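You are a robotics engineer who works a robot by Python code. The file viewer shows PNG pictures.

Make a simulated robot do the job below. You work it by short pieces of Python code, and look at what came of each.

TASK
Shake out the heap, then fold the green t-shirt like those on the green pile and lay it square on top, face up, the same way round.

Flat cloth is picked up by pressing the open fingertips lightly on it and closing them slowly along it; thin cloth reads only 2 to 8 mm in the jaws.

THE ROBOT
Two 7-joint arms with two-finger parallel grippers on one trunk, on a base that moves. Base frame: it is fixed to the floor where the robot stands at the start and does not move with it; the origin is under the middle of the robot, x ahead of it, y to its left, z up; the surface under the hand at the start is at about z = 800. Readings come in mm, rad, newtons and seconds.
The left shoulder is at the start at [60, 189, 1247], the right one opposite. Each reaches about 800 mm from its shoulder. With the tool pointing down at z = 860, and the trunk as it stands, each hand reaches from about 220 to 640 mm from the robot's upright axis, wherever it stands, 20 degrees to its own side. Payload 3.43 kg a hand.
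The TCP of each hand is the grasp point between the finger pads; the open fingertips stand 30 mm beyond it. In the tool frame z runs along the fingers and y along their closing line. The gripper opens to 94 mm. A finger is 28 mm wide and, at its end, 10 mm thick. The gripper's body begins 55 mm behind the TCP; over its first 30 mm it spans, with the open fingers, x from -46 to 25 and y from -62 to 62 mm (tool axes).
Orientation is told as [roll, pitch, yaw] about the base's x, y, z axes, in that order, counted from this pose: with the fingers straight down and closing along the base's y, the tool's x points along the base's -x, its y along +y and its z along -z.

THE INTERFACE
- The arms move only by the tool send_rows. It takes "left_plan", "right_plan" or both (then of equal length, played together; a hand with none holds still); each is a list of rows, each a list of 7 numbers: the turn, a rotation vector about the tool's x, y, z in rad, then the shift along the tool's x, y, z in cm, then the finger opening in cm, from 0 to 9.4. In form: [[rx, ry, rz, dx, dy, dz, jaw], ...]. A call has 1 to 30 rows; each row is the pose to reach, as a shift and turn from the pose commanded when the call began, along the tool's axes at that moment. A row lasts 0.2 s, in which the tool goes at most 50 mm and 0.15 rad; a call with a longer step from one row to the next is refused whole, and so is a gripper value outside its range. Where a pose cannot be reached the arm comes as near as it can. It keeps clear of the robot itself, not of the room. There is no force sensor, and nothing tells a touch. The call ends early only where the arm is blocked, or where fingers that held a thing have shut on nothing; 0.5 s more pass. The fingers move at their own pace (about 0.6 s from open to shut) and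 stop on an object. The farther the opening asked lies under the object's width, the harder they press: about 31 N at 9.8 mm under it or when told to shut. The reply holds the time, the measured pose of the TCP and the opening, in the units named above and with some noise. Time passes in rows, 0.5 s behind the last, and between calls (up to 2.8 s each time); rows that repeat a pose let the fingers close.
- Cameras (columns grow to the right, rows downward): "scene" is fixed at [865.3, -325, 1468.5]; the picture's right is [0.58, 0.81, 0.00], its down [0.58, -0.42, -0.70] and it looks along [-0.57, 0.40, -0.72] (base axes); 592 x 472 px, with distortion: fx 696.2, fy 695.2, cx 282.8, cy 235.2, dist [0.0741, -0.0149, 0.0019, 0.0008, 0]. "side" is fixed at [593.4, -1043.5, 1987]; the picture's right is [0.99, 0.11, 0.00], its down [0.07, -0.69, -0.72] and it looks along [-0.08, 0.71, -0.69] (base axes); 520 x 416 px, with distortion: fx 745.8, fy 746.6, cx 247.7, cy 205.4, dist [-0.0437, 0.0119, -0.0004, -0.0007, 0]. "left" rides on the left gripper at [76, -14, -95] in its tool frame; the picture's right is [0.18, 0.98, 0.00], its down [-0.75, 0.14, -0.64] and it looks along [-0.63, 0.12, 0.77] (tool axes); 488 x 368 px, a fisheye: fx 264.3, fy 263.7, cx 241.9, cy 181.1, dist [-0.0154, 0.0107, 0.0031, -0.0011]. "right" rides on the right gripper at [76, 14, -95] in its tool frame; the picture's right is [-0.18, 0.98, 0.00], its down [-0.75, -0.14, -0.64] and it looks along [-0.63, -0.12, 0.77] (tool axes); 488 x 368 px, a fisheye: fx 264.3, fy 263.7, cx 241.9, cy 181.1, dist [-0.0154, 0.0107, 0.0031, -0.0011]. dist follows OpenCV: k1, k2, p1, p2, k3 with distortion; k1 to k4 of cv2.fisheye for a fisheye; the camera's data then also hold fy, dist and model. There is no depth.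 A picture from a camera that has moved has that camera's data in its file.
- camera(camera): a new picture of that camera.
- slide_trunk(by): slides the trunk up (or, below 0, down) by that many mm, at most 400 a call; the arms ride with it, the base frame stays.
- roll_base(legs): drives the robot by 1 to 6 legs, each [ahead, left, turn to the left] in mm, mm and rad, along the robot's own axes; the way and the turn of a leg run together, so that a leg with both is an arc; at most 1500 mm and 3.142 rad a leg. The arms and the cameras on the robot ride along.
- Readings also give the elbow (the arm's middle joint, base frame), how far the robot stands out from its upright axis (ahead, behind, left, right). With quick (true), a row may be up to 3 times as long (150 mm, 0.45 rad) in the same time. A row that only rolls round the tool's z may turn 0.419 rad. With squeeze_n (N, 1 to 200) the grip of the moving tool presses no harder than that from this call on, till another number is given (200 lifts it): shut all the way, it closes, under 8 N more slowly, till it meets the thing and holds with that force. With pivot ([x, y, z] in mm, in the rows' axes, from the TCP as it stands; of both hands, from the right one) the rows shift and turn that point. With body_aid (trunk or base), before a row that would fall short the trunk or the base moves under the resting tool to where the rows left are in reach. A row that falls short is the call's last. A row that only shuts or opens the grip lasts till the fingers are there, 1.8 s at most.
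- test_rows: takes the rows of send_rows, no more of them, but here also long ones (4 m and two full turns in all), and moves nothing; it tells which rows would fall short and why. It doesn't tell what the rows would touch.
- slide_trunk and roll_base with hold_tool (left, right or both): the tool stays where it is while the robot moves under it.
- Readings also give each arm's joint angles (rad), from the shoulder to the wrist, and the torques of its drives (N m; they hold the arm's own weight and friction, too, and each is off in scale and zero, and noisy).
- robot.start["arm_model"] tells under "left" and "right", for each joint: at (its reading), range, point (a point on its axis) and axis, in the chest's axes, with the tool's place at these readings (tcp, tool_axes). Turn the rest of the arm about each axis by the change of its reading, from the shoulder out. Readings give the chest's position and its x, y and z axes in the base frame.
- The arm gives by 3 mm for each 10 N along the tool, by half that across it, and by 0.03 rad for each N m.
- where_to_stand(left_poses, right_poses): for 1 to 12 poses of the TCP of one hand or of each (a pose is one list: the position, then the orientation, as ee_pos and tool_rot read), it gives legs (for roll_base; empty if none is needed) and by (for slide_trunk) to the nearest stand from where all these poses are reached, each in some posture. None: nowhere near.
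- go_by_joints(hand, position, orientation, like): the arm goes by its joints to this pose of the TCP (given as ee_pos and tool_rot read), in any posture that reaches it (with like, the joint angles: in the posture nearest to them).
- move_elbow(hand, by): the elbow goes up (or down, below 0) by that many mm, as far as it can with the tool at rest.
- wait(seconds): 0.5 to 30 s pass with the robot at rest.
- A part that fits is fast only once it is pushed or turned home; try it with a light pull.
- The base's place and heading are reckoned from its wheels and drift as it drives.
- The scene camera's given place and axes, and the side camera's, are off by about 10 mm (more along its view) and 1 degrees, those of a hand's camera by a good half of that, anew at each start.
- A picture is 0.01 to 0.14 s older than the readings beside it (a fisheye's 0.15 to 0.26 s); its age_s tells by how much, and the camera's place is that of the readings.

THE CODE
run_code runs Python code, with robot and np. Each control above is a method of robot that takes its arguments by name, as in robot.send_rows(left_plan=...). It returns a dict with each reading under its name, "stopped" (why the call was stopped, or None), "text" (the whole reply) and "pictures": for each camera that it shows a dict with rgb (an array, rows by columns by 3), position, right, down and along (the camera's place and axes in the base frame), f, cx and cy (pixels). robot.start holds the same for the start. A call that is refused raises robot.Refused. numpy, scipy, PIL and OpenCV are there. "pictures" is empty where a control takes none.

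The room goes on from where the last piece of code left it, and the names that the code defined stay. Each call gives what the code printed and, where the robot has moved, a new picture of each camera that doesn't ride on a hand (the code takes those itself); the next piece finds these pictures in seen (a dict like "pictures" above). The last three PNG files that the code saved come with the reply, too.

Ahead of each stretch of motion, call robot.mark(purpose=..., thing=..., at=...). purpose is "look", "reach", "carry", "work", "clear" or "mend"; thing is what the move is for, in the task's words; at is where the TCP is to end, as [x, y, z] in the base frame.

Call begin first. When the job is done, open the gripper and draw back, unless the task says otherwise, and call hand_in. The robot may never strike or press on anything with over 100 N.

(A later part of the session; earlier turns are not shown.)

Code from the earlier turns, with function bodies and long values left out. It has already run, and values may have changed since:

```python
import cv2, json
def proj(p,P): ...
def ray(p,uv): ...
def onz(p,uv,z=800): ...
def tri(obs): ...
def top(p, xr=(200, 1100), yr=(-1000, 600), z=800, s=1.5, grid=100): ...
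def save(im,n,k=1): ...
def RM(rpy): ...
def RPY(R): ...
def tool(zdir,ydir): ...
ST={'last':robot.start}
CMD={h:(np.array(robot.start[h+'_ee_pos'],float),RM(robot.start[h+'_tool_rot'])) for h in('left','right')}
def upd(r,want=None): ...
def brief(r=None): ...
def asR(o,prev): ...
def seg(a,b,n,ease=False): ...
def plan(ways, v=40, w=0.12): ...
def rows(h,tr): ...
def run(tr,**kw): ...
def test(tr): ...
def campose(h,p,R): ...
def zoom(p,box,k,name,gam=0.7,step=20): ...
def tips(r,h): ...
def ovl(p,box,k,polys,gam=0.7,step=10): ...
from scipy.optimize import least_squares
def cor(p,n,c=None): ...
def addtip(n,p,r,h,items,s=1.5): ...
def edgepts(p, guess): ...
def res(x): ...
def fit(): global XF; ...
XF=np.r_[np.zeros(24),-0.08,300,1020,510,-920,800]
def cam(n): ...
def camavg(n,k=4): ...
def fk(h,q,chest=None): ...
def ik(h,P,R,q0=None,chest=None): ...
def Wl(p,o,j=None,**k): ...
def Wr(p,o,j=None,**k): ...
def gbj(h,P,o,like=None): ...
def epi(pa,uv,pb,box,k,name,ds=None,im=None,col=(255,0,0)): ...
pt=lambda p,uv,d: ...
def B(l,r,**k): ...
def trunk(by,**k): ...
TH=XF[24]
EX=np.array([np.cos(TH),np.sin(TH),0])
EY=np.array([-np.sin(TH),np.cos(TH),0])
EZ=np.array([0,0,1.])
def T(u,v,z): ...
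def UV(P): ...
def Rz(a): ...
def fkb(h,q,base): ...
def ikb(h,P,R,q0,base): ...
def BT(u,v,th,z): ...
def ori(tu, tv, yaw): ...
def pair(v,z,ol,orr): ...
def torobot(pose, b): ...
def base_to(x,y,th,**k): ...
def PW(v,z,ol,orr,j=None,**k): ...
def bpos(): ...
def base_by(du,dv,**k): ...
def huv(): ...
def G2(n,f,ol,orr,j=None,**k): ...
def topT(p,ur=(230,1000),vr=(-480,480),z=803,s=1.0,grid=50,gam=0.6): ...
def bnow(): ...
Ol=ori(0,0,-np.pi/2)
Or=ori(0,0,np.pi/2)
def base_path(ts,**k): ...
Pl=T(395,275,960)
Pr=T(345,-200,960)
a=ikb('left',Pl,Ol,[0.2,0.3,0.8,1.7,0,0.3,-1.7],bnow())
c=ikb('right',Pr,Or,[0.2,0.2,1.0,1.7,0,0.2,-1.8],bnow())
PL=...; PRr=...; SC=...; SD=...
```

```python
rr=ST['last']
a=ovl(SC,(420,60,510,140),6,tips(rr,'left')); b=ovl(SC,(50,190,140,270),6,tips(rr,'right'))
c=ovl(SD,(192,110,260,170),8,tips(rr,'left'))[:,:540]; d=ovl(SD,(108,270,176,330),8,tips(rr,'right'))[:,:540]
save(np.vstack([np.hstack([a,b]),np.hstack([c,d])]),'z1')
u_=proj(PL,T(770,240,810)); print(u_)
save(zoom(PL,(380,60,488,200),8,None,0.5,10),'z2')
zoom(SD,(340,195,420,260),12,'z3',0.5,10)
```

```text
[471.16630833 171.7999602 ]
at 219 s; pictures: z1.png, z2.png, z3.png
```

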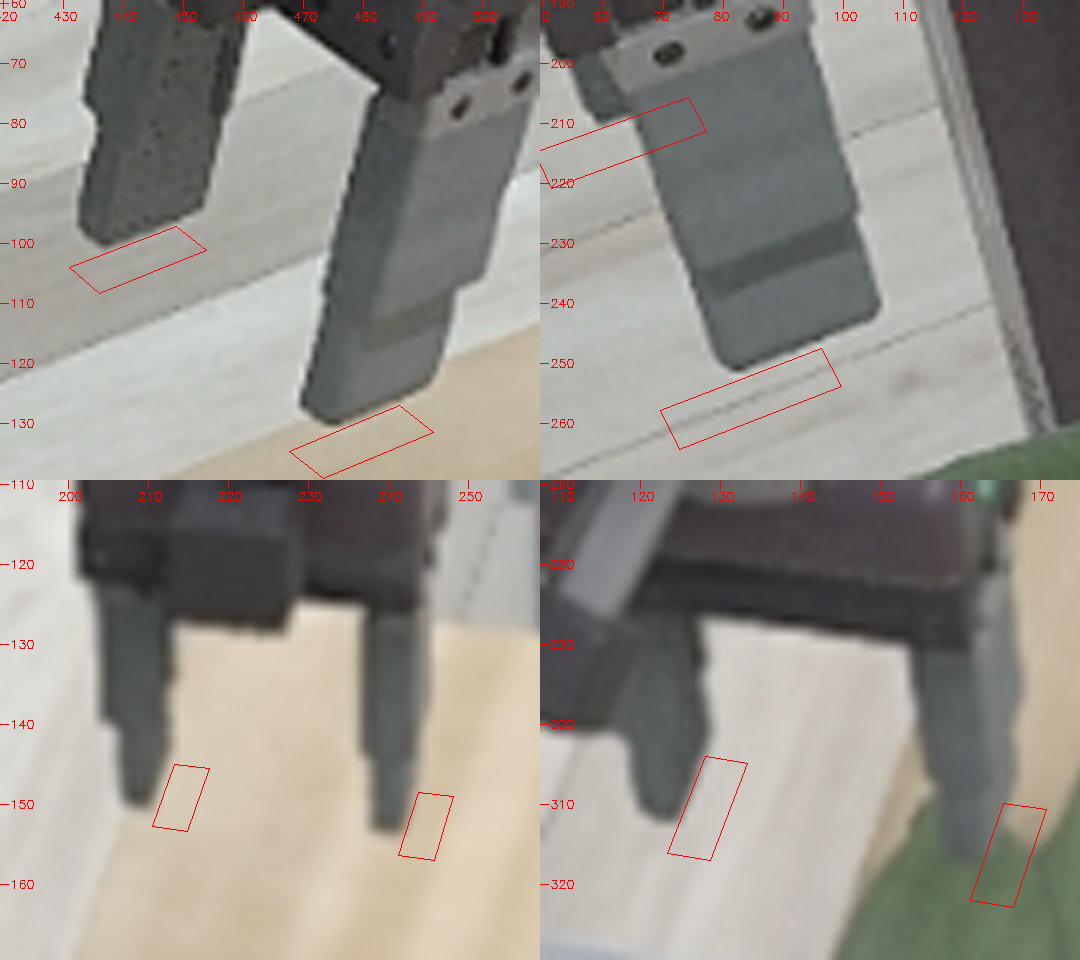

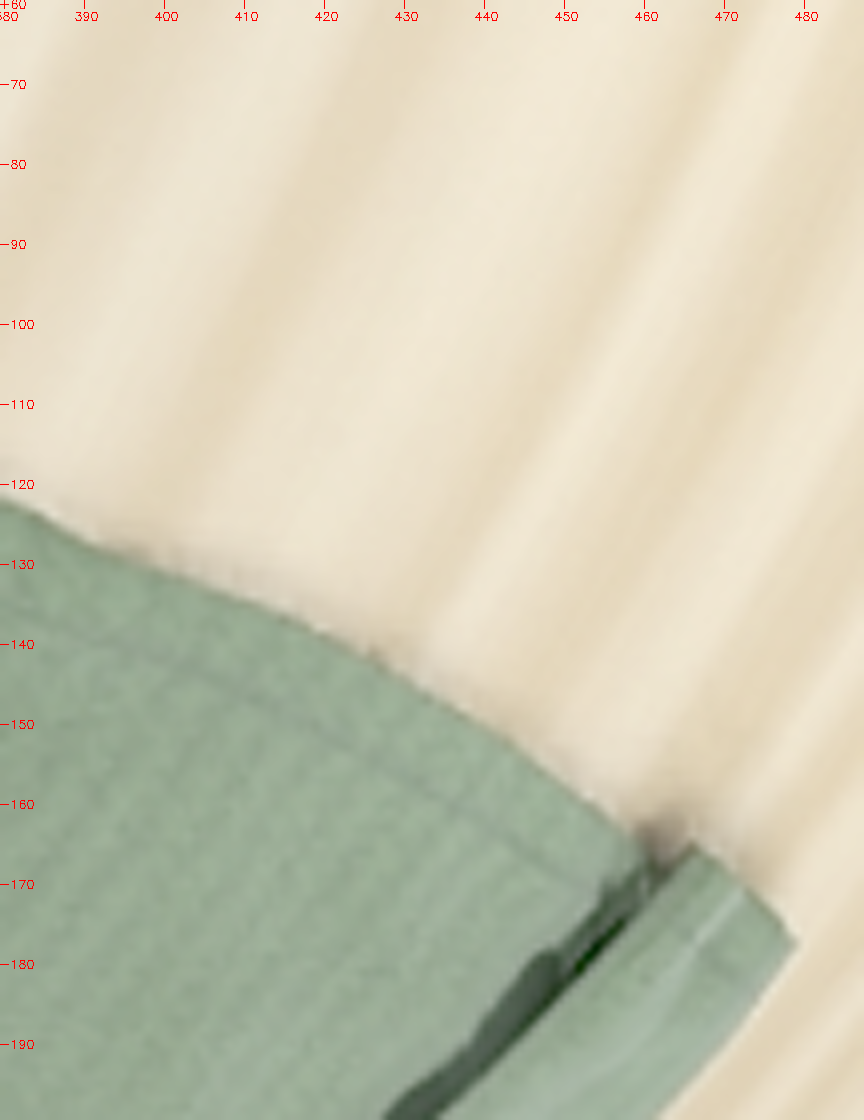

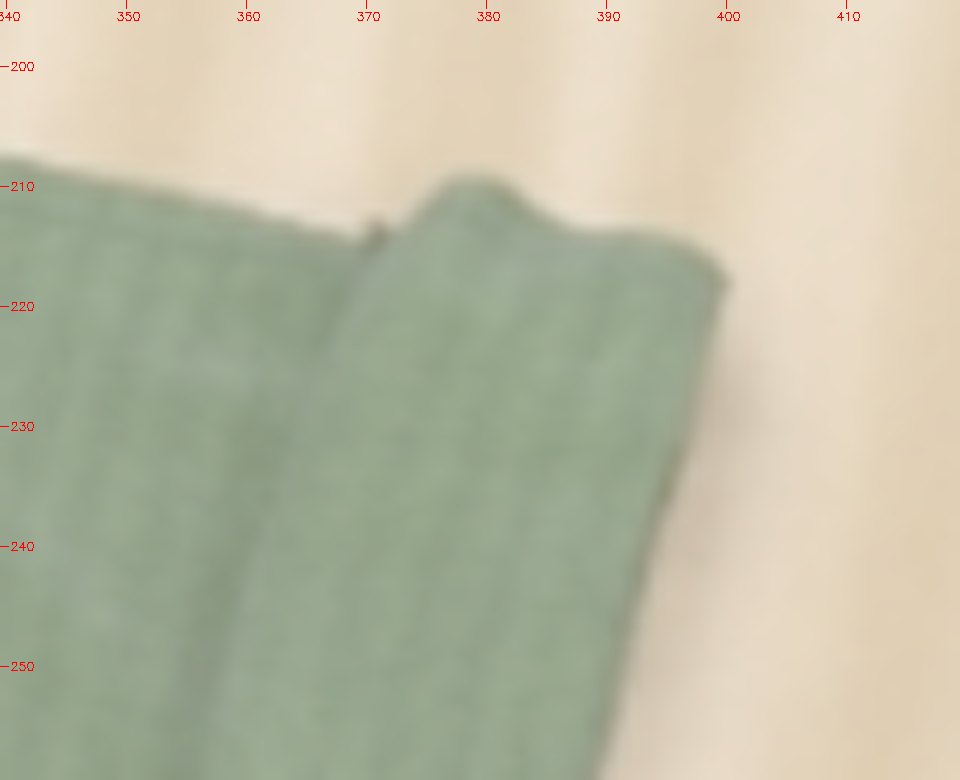

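```python
DR=np.zeros(3)   # reckoned = Rz(DR[2]) @ true + (DR[0],DR[1])
cor0=cor
def cor(p,n,c=None,D=None):
    q=cor0(p,n,c)
    if n in('scene','side'):
        D=DR if D is None else D; Q=Rz(D[2]); q['position']=Q@q['position']+[D[0],D[1],0]
        for k in('right','down','along'): q[k]=Q@q[k]
    return q
TH0=XF[24]; OO=np.zeros(3)
def setD(D):
    global DR,TH,EX,EY,OO
    DR=np.array(D,float); TH=TH0+DR[2]; EX=np.array([np.cos(TH),np.sin(TH),0]); EY=np.array([-np.sin(TH),np.cos(TH),0]); OO=np.array([DR[0],DR[1],0])
def T(u,v,z): return OO+u*EX+v*EY+z*EZ
def UV(P): P=np.asarray(P)-OO; return np.stack([P@EX,P@EY,P[...,2]],-1)
def topT(p,ur=(230,1000),vr=(-480,480),z=803,s=1.0,grid=50,gam=0.6):
    us=np.arange(ur[1],ur[0],-s); vs=np.arange(vr[1],vr[0],-s); U,V_=np.meshgrid(us,vs,indexing='ij')
    uv=proj(p,OO+U[...,None]*EX+V_[...,None]*EY+z*EZ).astype(np.float32)
    im=cv2.remap((255*(p['rgb']/255.)**gam).astype(np.uint8),uv[...,0],uv[...,1],cv2.INTER_CUBIC); ov=im.copy()
    R_=[(x,int((ur[1]-x)/s)) for x in range(int(np.ceil(ur[0]/grid)*grid),int(ur[1])+1,grid)]; C_=[(y,int((vr[1]-y)/s)) for y in range(int(np.ceil(vr[0]/grid)*grid),int(vr[1])+1,grid)]
    for x,r in R_: cv2.line(ov,(0,r),(im.shape[1],r),(255,255,255),1)
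    for y,c in C_: cv2.line(ov,(c,0),(c,im.shape[0]),(255,255,255),1)
    im=cv2.addWeighted(ov,0.2,im,0.8,0)
    for x,r in R_: cv2.putText(im,str(x),(2,r+4),0,0.4,(255,0,0),1)
    for y,c in C_: cv2.putText(im,str(y),(c-12,12),0,0.4,(0,0,255),1)
    return im
def drift(obs):
    # obs: (picture, name, reckoned 3D point, pixel offset actual-minus-drawn)
    tg=[proj(p,X)+np.array(d) for p,n,X,d in obs]
    f=lambda x: np.r_[np.concatenate([proj(cor(p,n,D=x[:3]),X+[0,0,x[3]])-t for (p,n,X,d),t in zip(obs,tg)]),x[3]/2,(x[2]-DR[2])/0.03]
    s=least_squares(f,np.r_[DR,0],x_scale=[5,5,.01,5]); print(s.x.round(4),s.fun.round(1)); return s.x
tp=lambda h: np.array(ST['last'][h+'_ee_pos'])+30*RM(ST['last'][h+'_tool_rot'])[:,2]
x=drift([(SC,'scene',tp('left'),(0.9,-7.8)),(SD,'side',tp('left'),(-3.8,-3.0)),(SC,'scene',tp('right'),(7.8,-12.2)),(SD,'side',tp('right'),(-3.8,-4.6))])
setD(x[:3]); SC=cor(SC,'scene'); SD=cor(SD,'side')
print('hem corner',UV(onz(SC,(447,183),803)).round(),UV(onz(SD,(226,189),803)).round())
print('far flap corner',tri([(PL,(466,164.5)),(SD,(378,209.5))]),UV(tri([(PL,(466,164.5)),(SD,(378,209.5))])[0]).round(),UV(tri([(PL,(479,177)),(SD,(400,217))])[0]).round())
save(np.vstack([topT(PL,ur=(250,850),vr=(0,400),s=0.8),topT(PRr,ur=(250,850),vr=(-400,0),s=0.8)]),'z2')
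```

```text
[ 1.10271e+01 -1.31338e+01  8.00000e-04 -5.76500e-01] [ 0.3  0.1 -0.3 -0.7 -0.5  1.1 -0.8 -1.3 -0.3  0. ]
hem corner [384. 291. 803.] [382. 287. 803.]
far flap corner (array([765.8, 188. , 813.4]), [5.3, 5.3]) [735. 263. 813.] [787. 250. 814.]
at 219 s; pictures: z2.png
```

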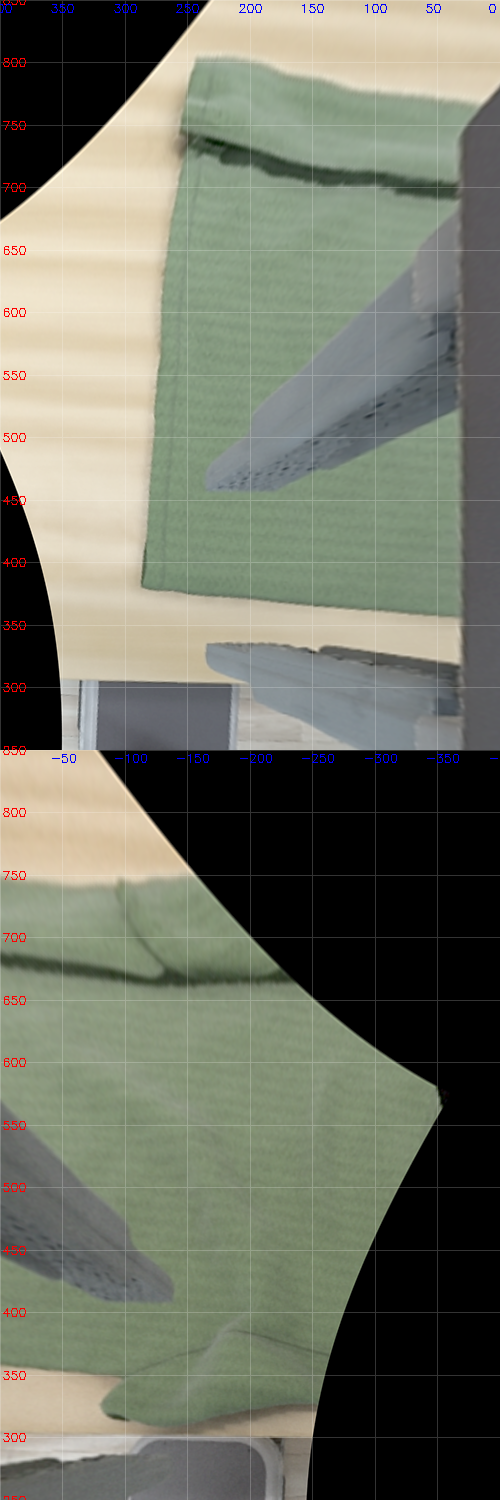

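```python
def stripes(p,ur,vr):
    im=topT(p,ur=ur,vr=vr,s=1.0,grid=5000,gam=1)[20:,30:,1].astype(float); im-=cv2.GaussianBlur(im,(0,0),8)
    best=[]
    for sl in np.arange(-0.02,0.14,0.005):
        M=np.float32([[1,0,0],[-sl,1,sl*im.shape[1]/2]]); w=cv2.warpAffine(im,M,im.shape[::-1]); best.append((w[20:-20].mean(1).var(),sl))
    return round(max(best)[1],3)
print([stripes(SC,ur,vr) for ur,vr in(((420,560),(-80,270)),((540,680),(20,270)))],[stripes(SD,ur,vr) for ur,vr in(((420,560),(-80,270)),((540,680),(-80,270)),((420,680),(-260,0)))])
ZT_=798
def tipP(u,v,h,R): return T(u,v,ZT_+h)-30*R[:,2]
def HB(l,r,Rl_,Rr_,jl=None,jr=None,**k): return B((tipP(*l,Rl_),Rl_,jl),(tipP(*r,Rr_),Rr_,jr),**k)
Ol=ori(0,0,-np.pi/2-0.07); Or=ori(0,0,np.pi/2-0.05)
ws=[HB((390,266,45),(326,-195,50),Ol,Or,6.0,6.0,v=35),HB((390,266,10),(326,-195,10),Ol,Or,v=18),HB((390,266,1),(326,-195,1),Ol,Or,v=5)]
tr=plan(ws); t=test(plan(ws+[HB((480,266,65),(450,-195,90),Ol,Or),HB((548,266,20),(545,-195,20),Ol,Or)]))
if 'every row' in t['text']:
    robot.mark(purpose='reach',thing='near hem corner and sleeve of the green t-shirt',at=list(map(float,tipP(390,266,1,Ol))))
    r=run(tr); brief(); print(r['left_joint torques'],r['right_joint torques'])
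    PL=cam('left'); PRr=cam('right')
    save(np.vstack([np.rot90(zoom(PL,(0,0,488,260),2,None,0.55),2),np.rot90(zoom(PRr,(0,0,488,260),2,None,0.55),2)]).copy(),'z2')
```

```text
[np.float64(0.055), np.float64(0.065)] [np.float64(0.055), np.float64(0.06), np.float64(0.125)]
15 rows: every row is in reach
t 221.3 stopped None
  left [421.2, 219.7, 833.7] [0.014, 0.0, -1.723] w 59.5 q [0.105, 0.674, 1.026, 1.527, -0.016, -0.098, -1.696]
  right [319.1, -234.2, 832.3] [-0.012, 0.003, 1.443] w 59.9 q [0.26, 0.283, 1.637, 1.206, -0.258, 0.003, -1.559]
  base [73.9, 38.5, -0.111] chest [73.2, 41.5, 1241.4]
[-0.39, -11.35, -4.14, -0.11, 0.12, 0.01, 0.27] [0.32, -5.02, -3.84, -0.81, 0.09, 0.2, 0.0]
at 222 s; pictures: scene, side, z2.png
```

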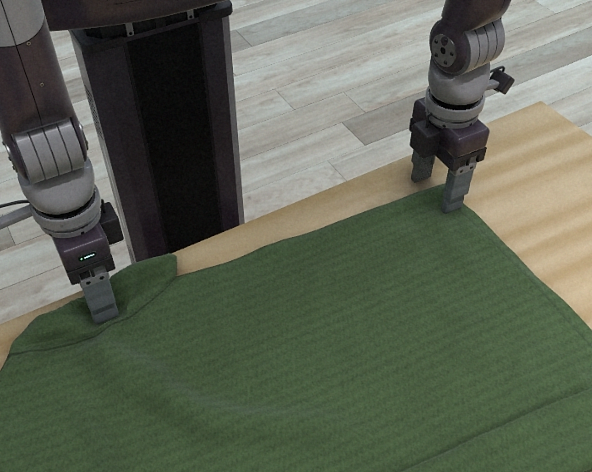

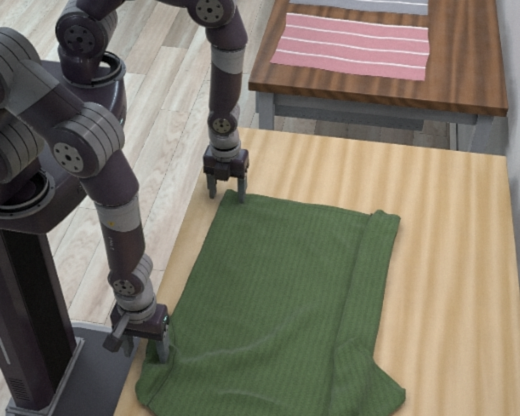

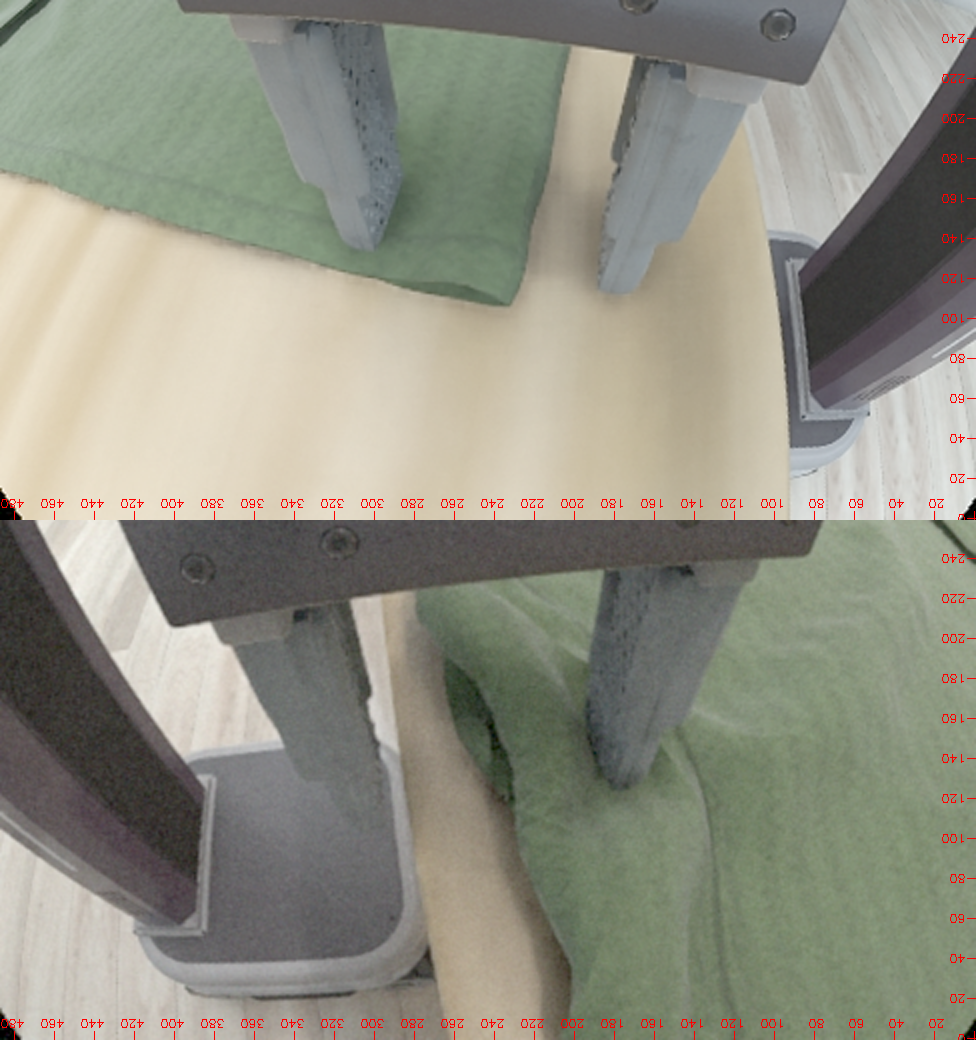

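```python
def close_pin(sides,w0,n=6,end=0.0):
    # sides: hand -> unit vector from the TCP toward the finger that stays in place
    tr={h:[] for h in sides}
    for h,d in sides.items():
        p,R=CMD[h]
        for i in range(1,n+1):
            w=w0[h]+(0.9-w0[h])*i/n; tr[h].append((p+np.asarray(d)*(w0[h]-w)*5,R,w))
        tr[h]+=[(tr[h][-1][0],R,end)]*2
    return tr
def ax(h,d): y=CMD[h][1][:,1]; return y*np.sign(y@d)
r=run(close_pin({h:ax(h,EX) for h in('left','right')},dict(left=6.0,right=6.0))); brief()
robot.mark(purpose='work',thing='fold the near side of the green t-shirt in',at=list(map(float,tipP(530,266,20,Ol))))
r=run(plan([HB((425,266,35),(365,-197,45),Ol,Or)],v=15)); brief()
PL=cam('left'); PRr=cam('right')
save(np.vstack([np.rot90(zoom(PL,(0,0,488,260),2,None,0.55),2),np.rot90(zoom(PRr,(0,0,488,260),2,None,0.55),2)]).copy(),'z2')
```

```text
t 228.0 stopped None
  left [445.1, 216.2, 834.1] [0.003, 0.003, -1.721] w 4.2 q [0.089, 0.794, 0.864, 1.534, 0.063, -0.054, -1.758]
  right [343.3, -237.7, 832.6] [0.004, 0.003, 1.44] w 4.9 q [0.234, 0.447, 1.452, 1.227, -0.236, 0.021, -1.553]
  base [73.9, 38.5, -0.111] chest [73.7, 41.8, 1247.7]
t 229.9 stopped None
  left [456.8, 216.8, 863.5] [0.001, 0.002, -1.721] w 3.8 q [0.094, 0.749, 0.752, 1.656, 0.089, -0.023, -1.791]
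  right [358.8, -240.6, 873.2] [0.005, 0.003, 1.44] w 4.8 q [0.227, 0.428, 1.201, 1.499, -0.202, 0.019, -1.58]
  base [73.9, 38.5, -0.111] chest [76.6, 41.5, 1247.7]
at 231 s; pictures: scene, side, z2.png
```

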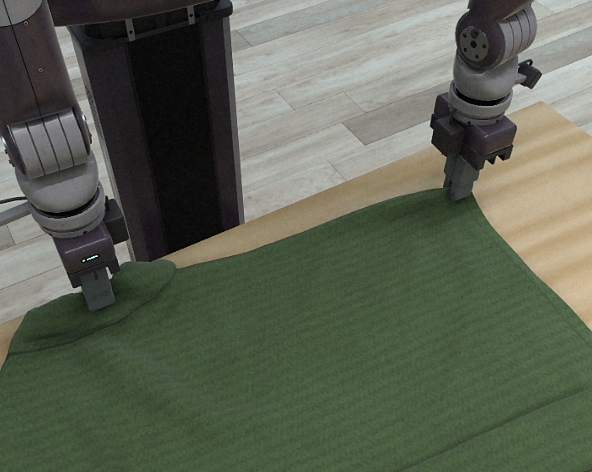

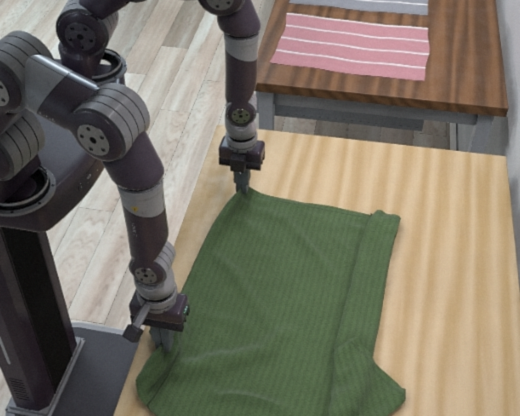

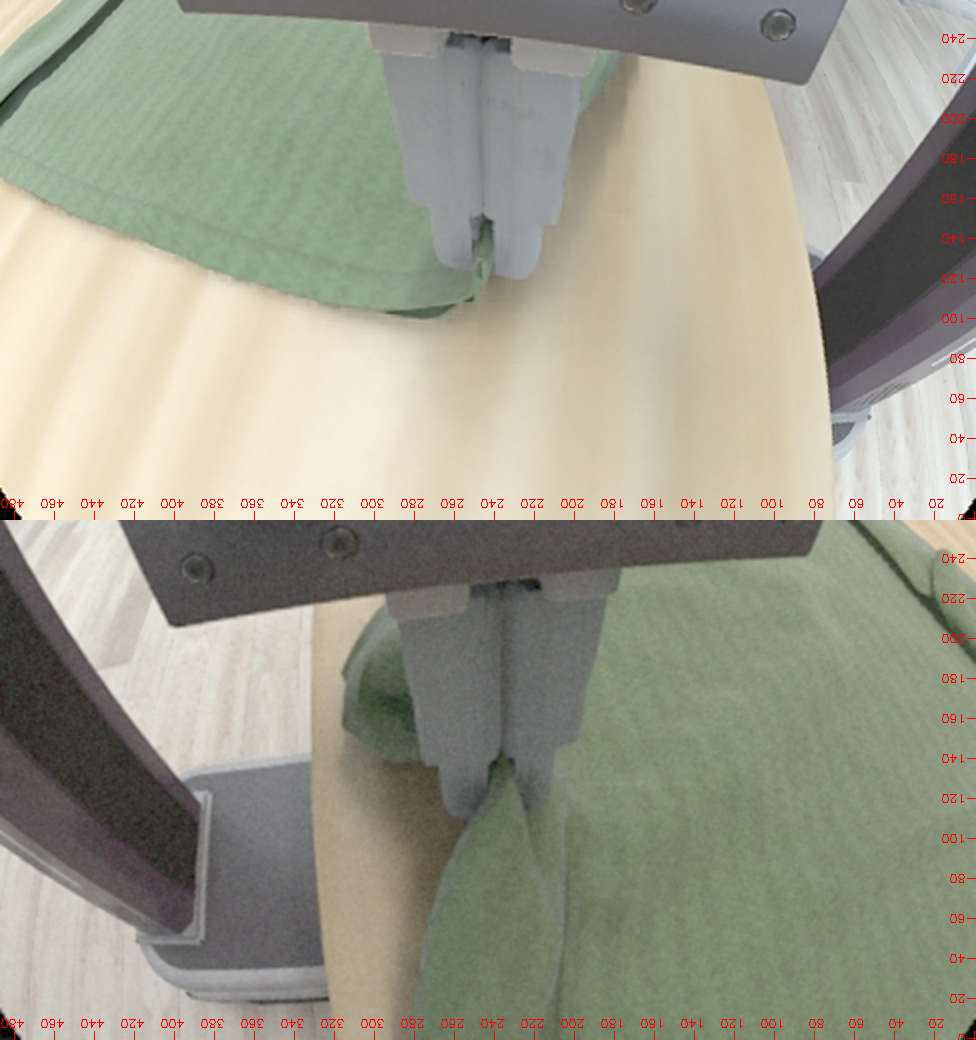

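```python
ZT_=800
ws=[]
for a in (60,90,120,150):
    c,s_=np.cos(np.radians(a)),np.sin(np.radians(a))
    ws.append(HB((479-58*c,267,8+52*s_),(452-93*c,-200,8+85*s_),Ol,Or))
ws.append(HB((532,267,18),(538,-200,22),Ol,Or))
r=run(plan(ws,v=22)); brief()
PL=cam('left'); PRr=camavg('right',2); SC=cam('scene'); SD=camavg('side',2)
save(np.vstack([np.rot90(zoom(PL,(0,0,488,260),2,None,0.55),2),np.rot90(zoom(PRr,(0,0,488,260),2,None,0.55),2)]).copy(),'z2')
save(np.vstack([topT(SD,ur=(300,850),z=808),topT(SC,ur=(300,850),z=808)]),'z1')
```

```text
t 233.9 stopped None
  left [563.6, 208.5, 847.9] [0.001, 0.003, -1.721] w 4.0 q [0.079, 1.04, 0.461, 1.363, -0.014, 0.272, -1.672]
  right [530.9, -258.0, 851.9] [0.005, 0.0, 1.44] w 4.8 q [0.133, 0.986, 0.644, 1.094, -0.002, 0.419, -1.686]
  base [74.0, 38.5, -0.111] chest [77.4, 41.6, 1247.6]
at 234 s; pictures: scene, side, z2.png, z1.png
```

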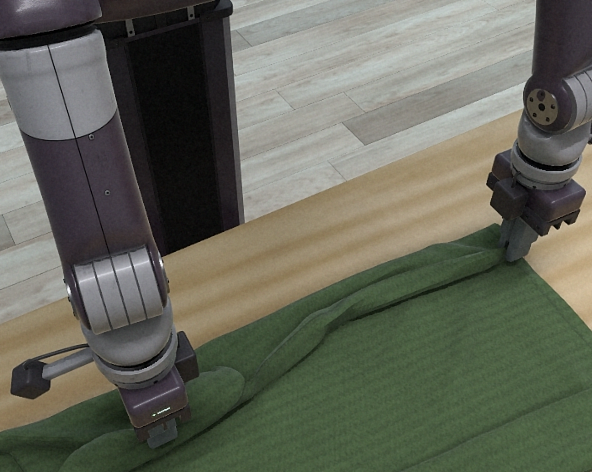

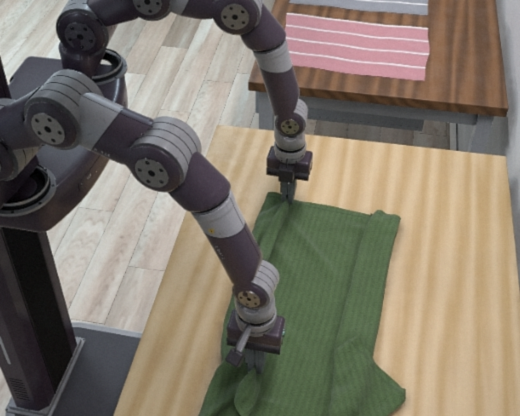

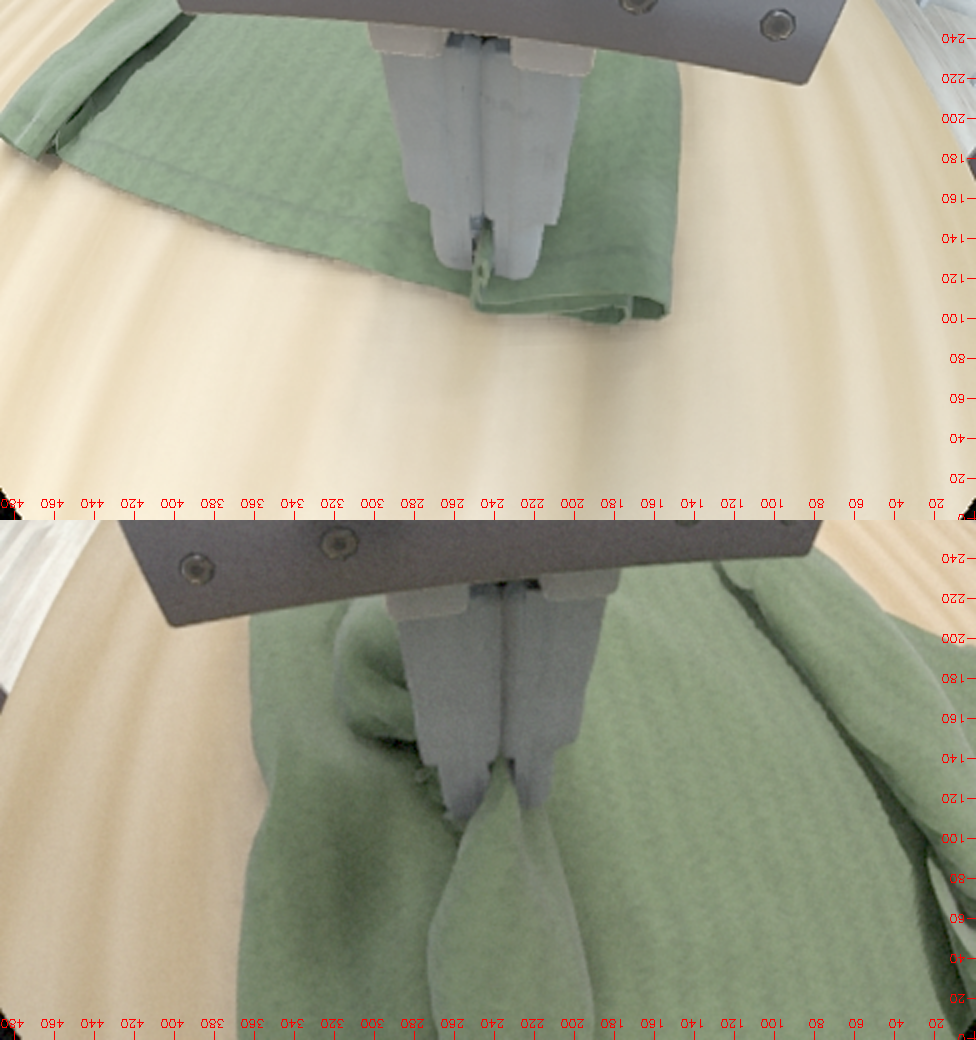

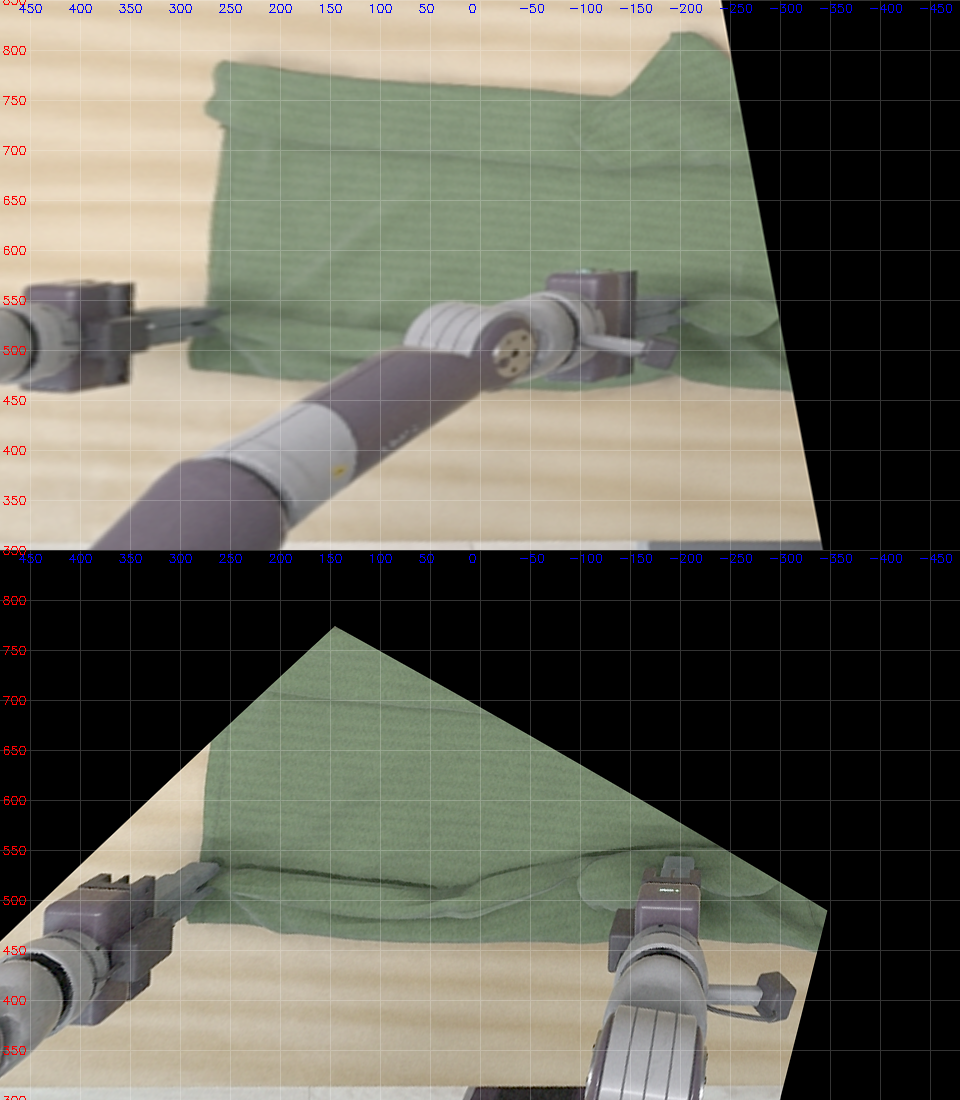

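```python
robot.mark(purpose='clear',thing='near side of the green t-shirt',at=list(map(float,tipP(600,267,160,Ol))))
ws=[B((None,None,2.4),(None,None,2.4)),HB((545,267,22),(550,-200,28),Ol,Or,v=10),HB((590,267,34),(595,-200,42),Ol,Or,v=16),HB((600,280,170),(600,-190,190),Ol,Or,5.0,5.0,v=35)]
tr=plan(ws); t=test(tr)
r=run(tr); brief()
def views(ur=(380,900),vr=(-450,400),z=808):
    global PL,PRr,SC,SD
    PL=camavg('left',2); PRr=camavg('right',3); SC=camavg('scene',2); SD=camavg('side',3)
    save(np.vstack([np.rot90(zoom(PL,(0,0,488,260),2,None,0.55),2),np.rot90(zoom(PRr,(0,0,488,260),2,None,0.55),2)]).copy(),'z2')
    save(np.vstack([topT(SD,ur=ur,vr=vr,z=z),topT(SC,ur=ur,vr=vr,z=z)]),'z1')
    save(np.vstack([topT(PL,ur=ur,vr=vr,z=z),topT(PRr,ur=ur,vr=vr,z=z)]),'z3')
views()
```

```text
11 rows: every row is in reach
t 236.9 stopped None
  left [632.1, 216.7, 1000.3] [0.001, 0.003, -1.721] w 50.0 q [0.101, 0.829, 0.288, 1.335, -0.005, 0.684, -1.702]
  right [593.1, -252.8, 1019.6] [0.002, 0.002, 1.442] w 49.6 q [0.091, 0.75, 0.461, 1.119, -0.002, 0.81, -1.646]
  base [73.9, 38.5, -0.111] chest [77.0, 41.9, 1247.6]
at 237 s; pictures: scene, side, z2.png, z1.png, z3.png
```

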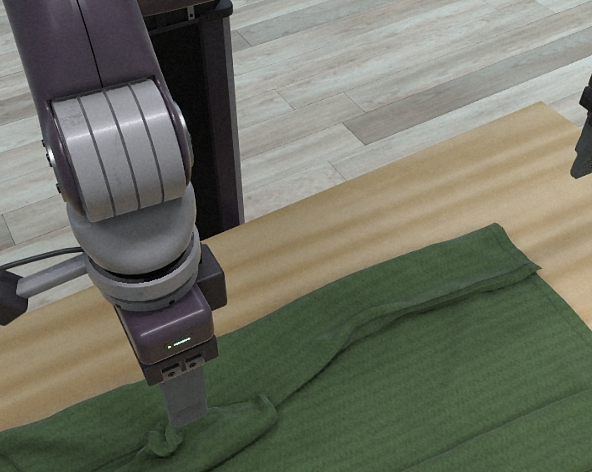

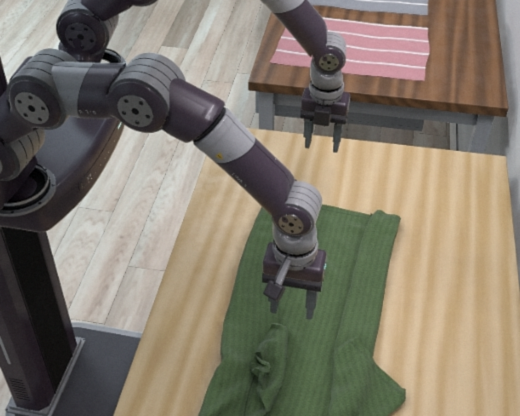

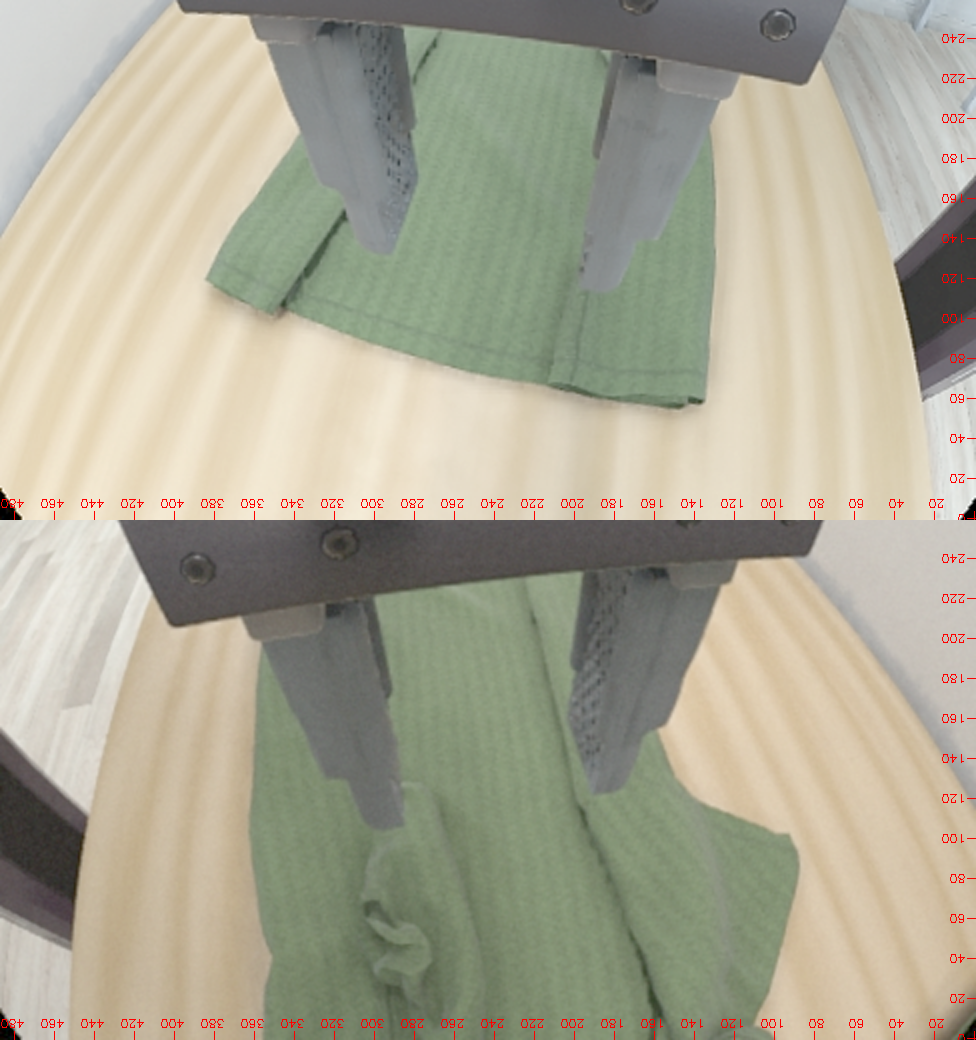

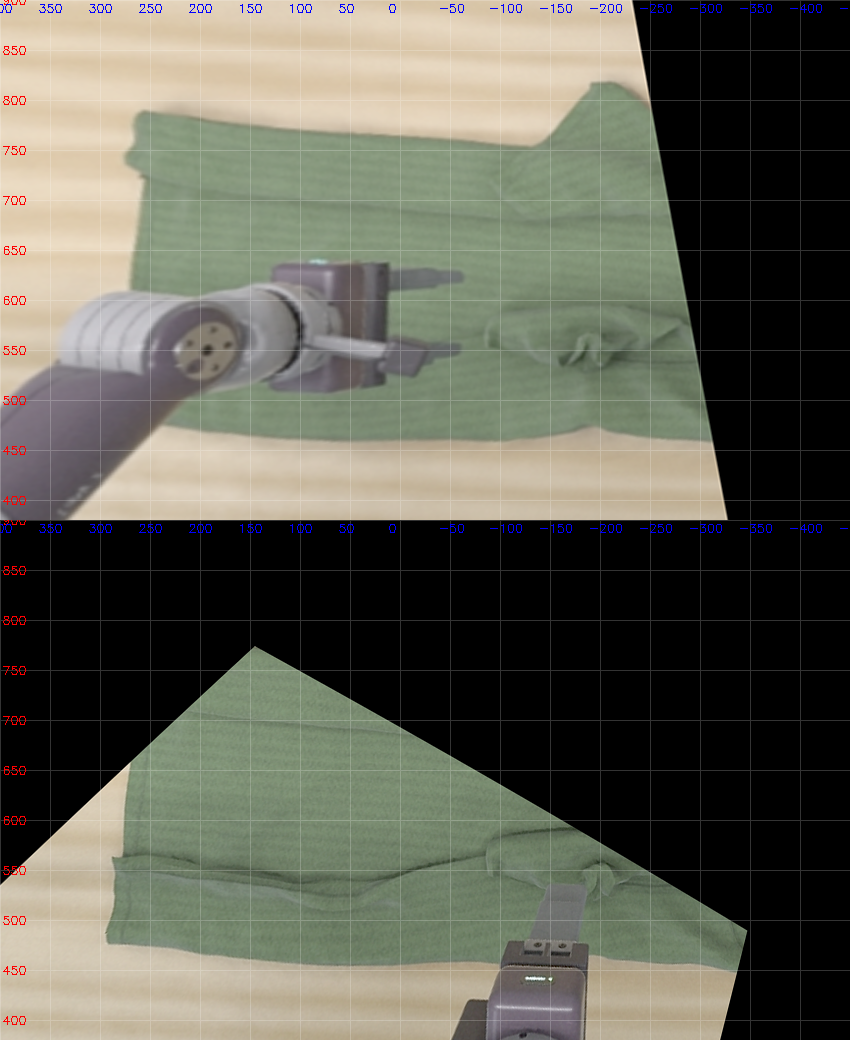

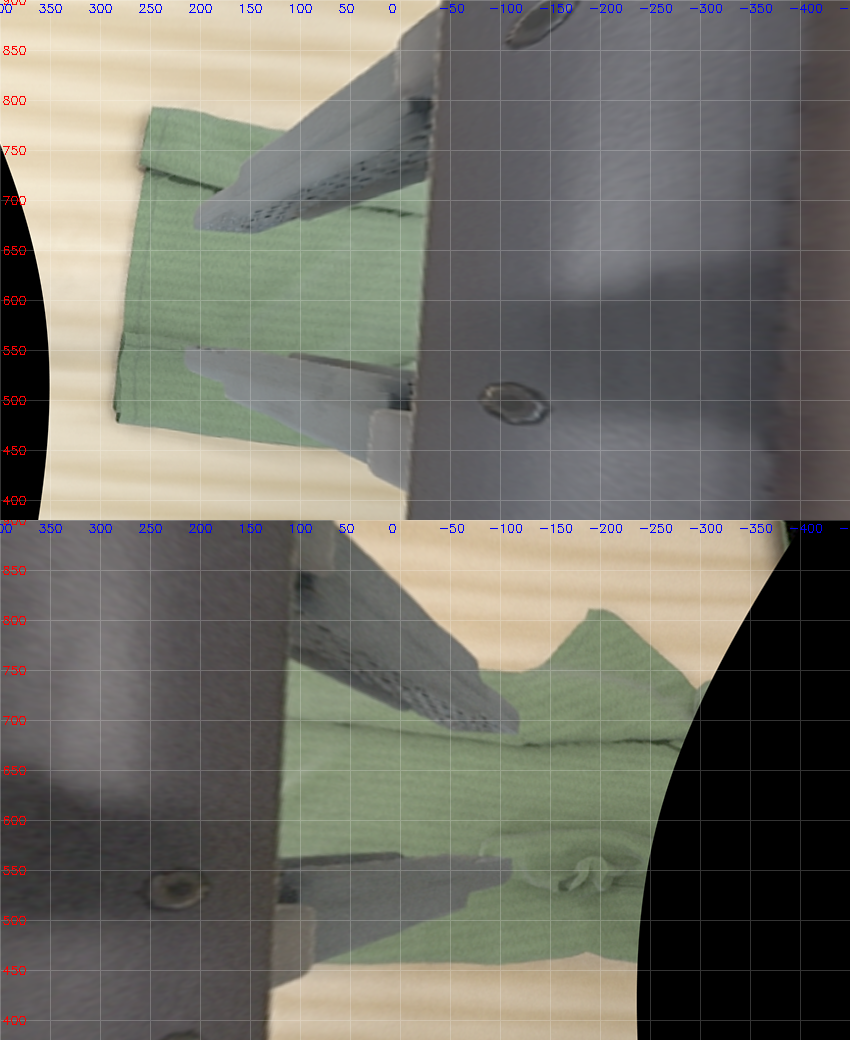

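```python
a=zoom(SD,(235,315,305,416),8,None,0.55,10); b=zoom(SC,(100,371,300,472),4,None,0.55,10); c=zoom(PRr,(230,0,330,101),8,None,0.55,10)
save(np.hstack([a,c]),'z1'); save(b,'z2')
for o in ([(SD,(259,366)),(SC,(153,436)),(PRr,(297,63))],[(SD,(268,372)),(SC,(168,452)),(PRr,(275,45))]): X,e=tri(o); print(UV(X).round(),e)
```

```text
[ 547. -197.  837.] [10.4, 11.2, 20.5]
[ 562. -200.  815.] [5.7, 3.7, 4.5]
at 237 s; pictures: z1.png, z2.png
```

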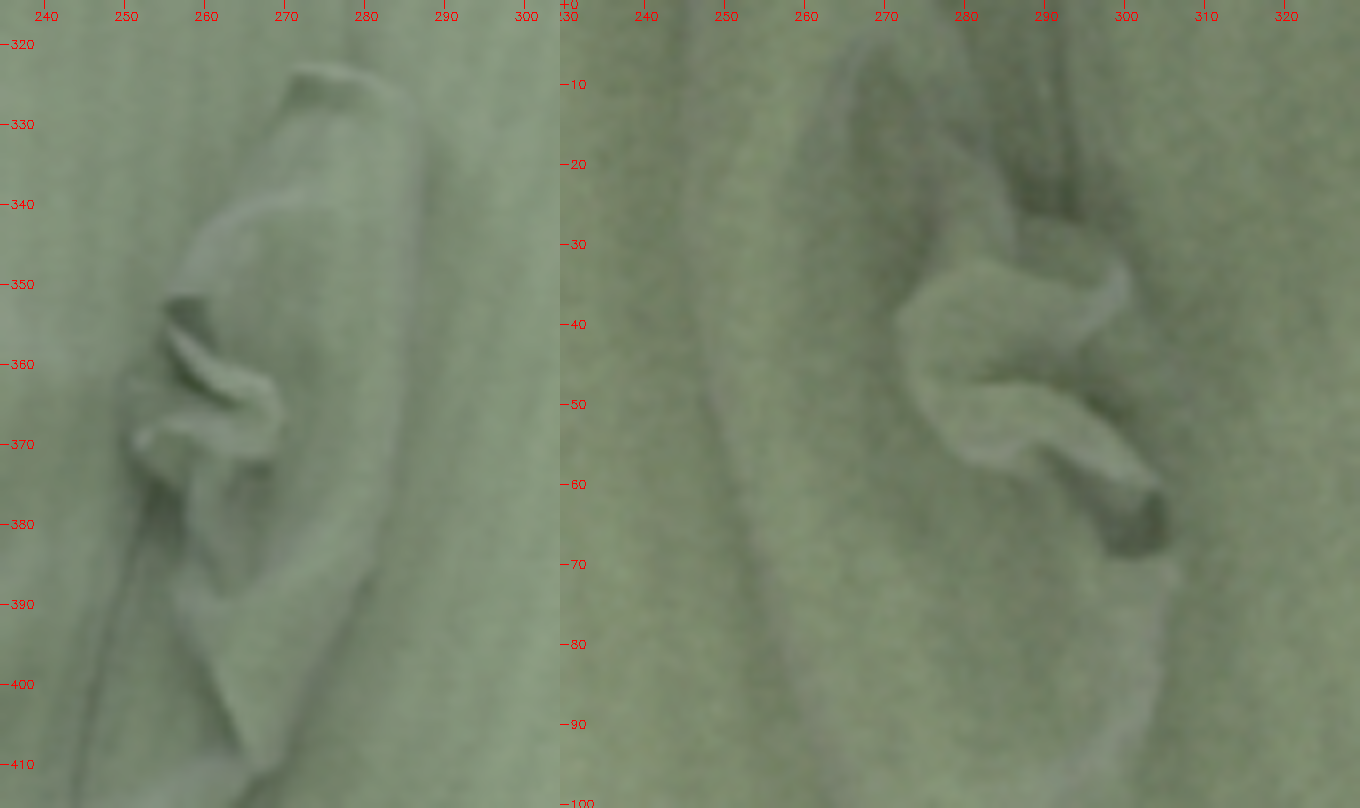

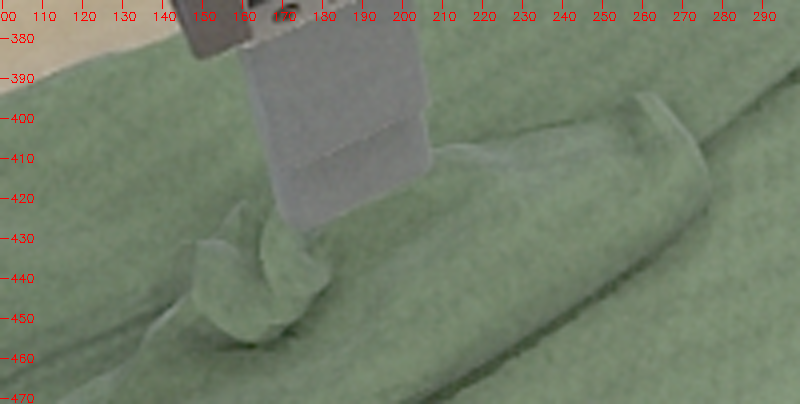

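```python
def HR(r,R,j=None,**k): return Wr(tipP(*r,R),R,j,**k)
def HL(l,R,j=None,**k): return Wl(tipP(*l,R),R,j,**k)
robot.mark(purpose='mend',thing='crumpled near sleeve of the green t-shirt',at=list(map(float,tipP(548,-197,13,Or))))
r=run(plan([HR((548,-197,55),Or,5.6,v=35),HR((548,-197,13),Or,v=15),Wr(None,None,3.5),Wr(None,None,1.5),Wr(None,None,0.0),Wr(None,None,0.0),HR((570,-195,55),Or,v=18)])); brief()
PRr=cam('right'); save(np.rot90(zoom(PRr,(0,0,488,260),2,None,0.55),2).copy(),'z2')
```

```text
t 246.8 stopped None
  left [632.3, 216.2, 999.8] [0.0, 0.003, -1.721] w 50.0 q [0.099, 0.831, 0.288, 1.335, -0.005, 0.686, -1.702]
  right [562.8, -255.1, 884.8] [0.003, 0.002, 1.442] w 5.9 q [0.11, 0.983, 0.562, 1.059, -0.003, 0.539, -1.663]
  base [74.0, 38.5, -0.111] chest [77.7, 41.6, 1247.6]
at 247 s; pictures: scene, side, z2.png
```

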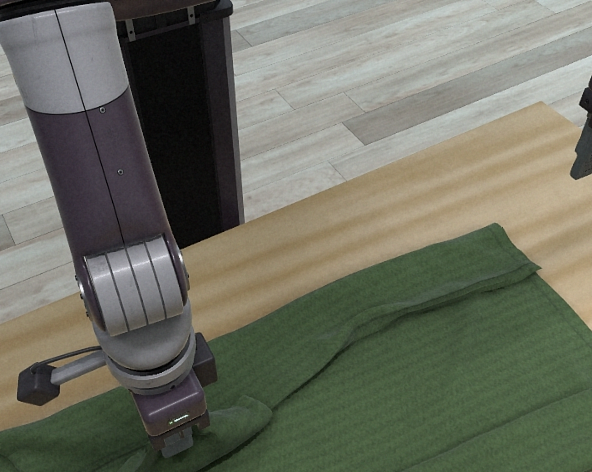

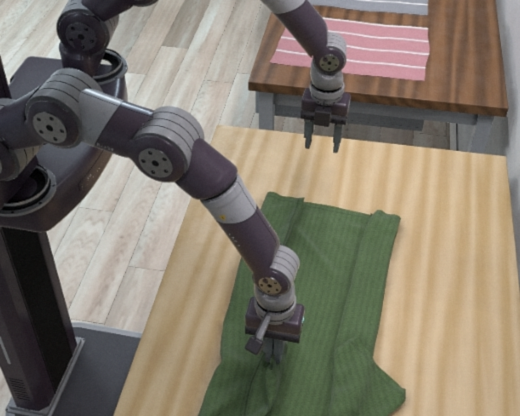

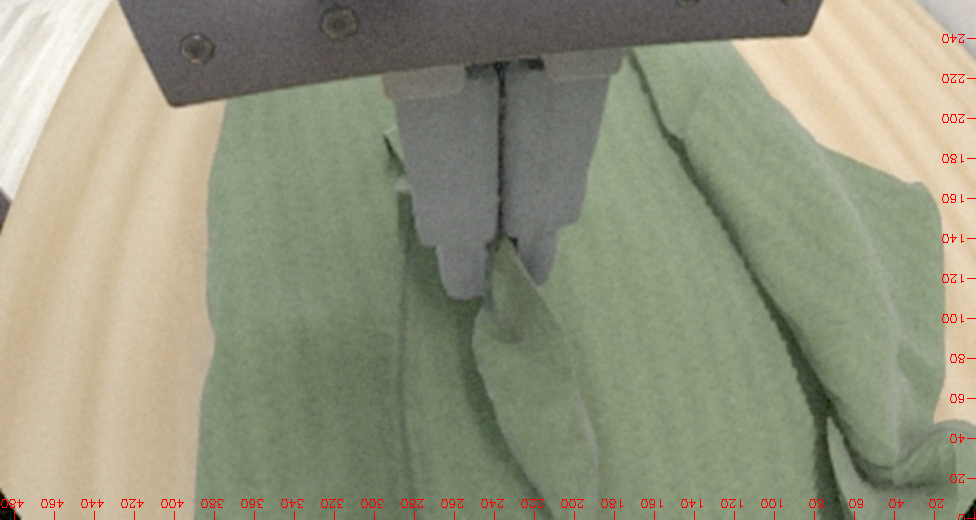

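```python
r=run(plan([HR((603,-192,52),Or,v=18),HR((630,-190,22),Or,v=18),Wr(None,None,2.6),HR((645,-190,24),Or,v=10),HR((675,-190,38),Or,v=18),HR((660,-200,170),ori(0.1,0,np.pi/2-0.05),6.0,v=35)])); brief()
robot.mark(purpose='reach',thing='far side of the green t-shirt',at=list(map(float,tipP(800,-200,100,Or))))
r=base_by(150,0); huv()
views()
```

```text
!! t: 250.1
left_ee_pos: [632.2, 216.3, 999.8]
left_tool_rot: [0.0, 0.003, -1.721]
left_width: 50.0
left_joint angles: [0.099, 0.85, 0.229, 1.379, -0.005, 0.682, -1.702]
left_joint torques: [-0.55, -22.38, -9.79, -2.93, 0.17, 0.0, 0.15]
left_elbow: [430.9, 219.2, 1393.9]
right_ee_pos: [662.8, -258.5, 866.2]
right_tool_rot: [0.004, 0.003, 1.435]
right_width: 25.9
right_joint angles: [0.075, 1.611, -0.007, 0.569, -0.005, 0.969, -1.621]
right_joint torques: [0.32, -17.37, -10.53, -5.57, 0.03, 0.05, -0.03]
right_elbow: [423.0, -212.1, 1198.0]
right hand out of reach, approached as far as the arm can:
t 250.1 stopped None
  left [632.2, 216.3, 999.8] [0.0, 0.003, -1.721] w 50.0 q [0.099, 0.85, 0.229, 1.379, -0.005, 0.682, -1.702]
  right [662.8, -258.5, 866.2] [0.004, 0.003, 1.435] w 25.9 q [0.075, 1.611, -0.007, 0.569, -0.005, 0.969, -1.621]
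  base [74.0, 38.5, -0.111] chest [77.8, 41.7, 1244.4]
L [748. 282. 981.] R [ 818. -188.  847.] base [ 2.069e+02  5.877e+01 -3.000e-02] w 50.0 25.9
at 252 s; pictures: scene, side, z2.png, z1.png, z3.png
```

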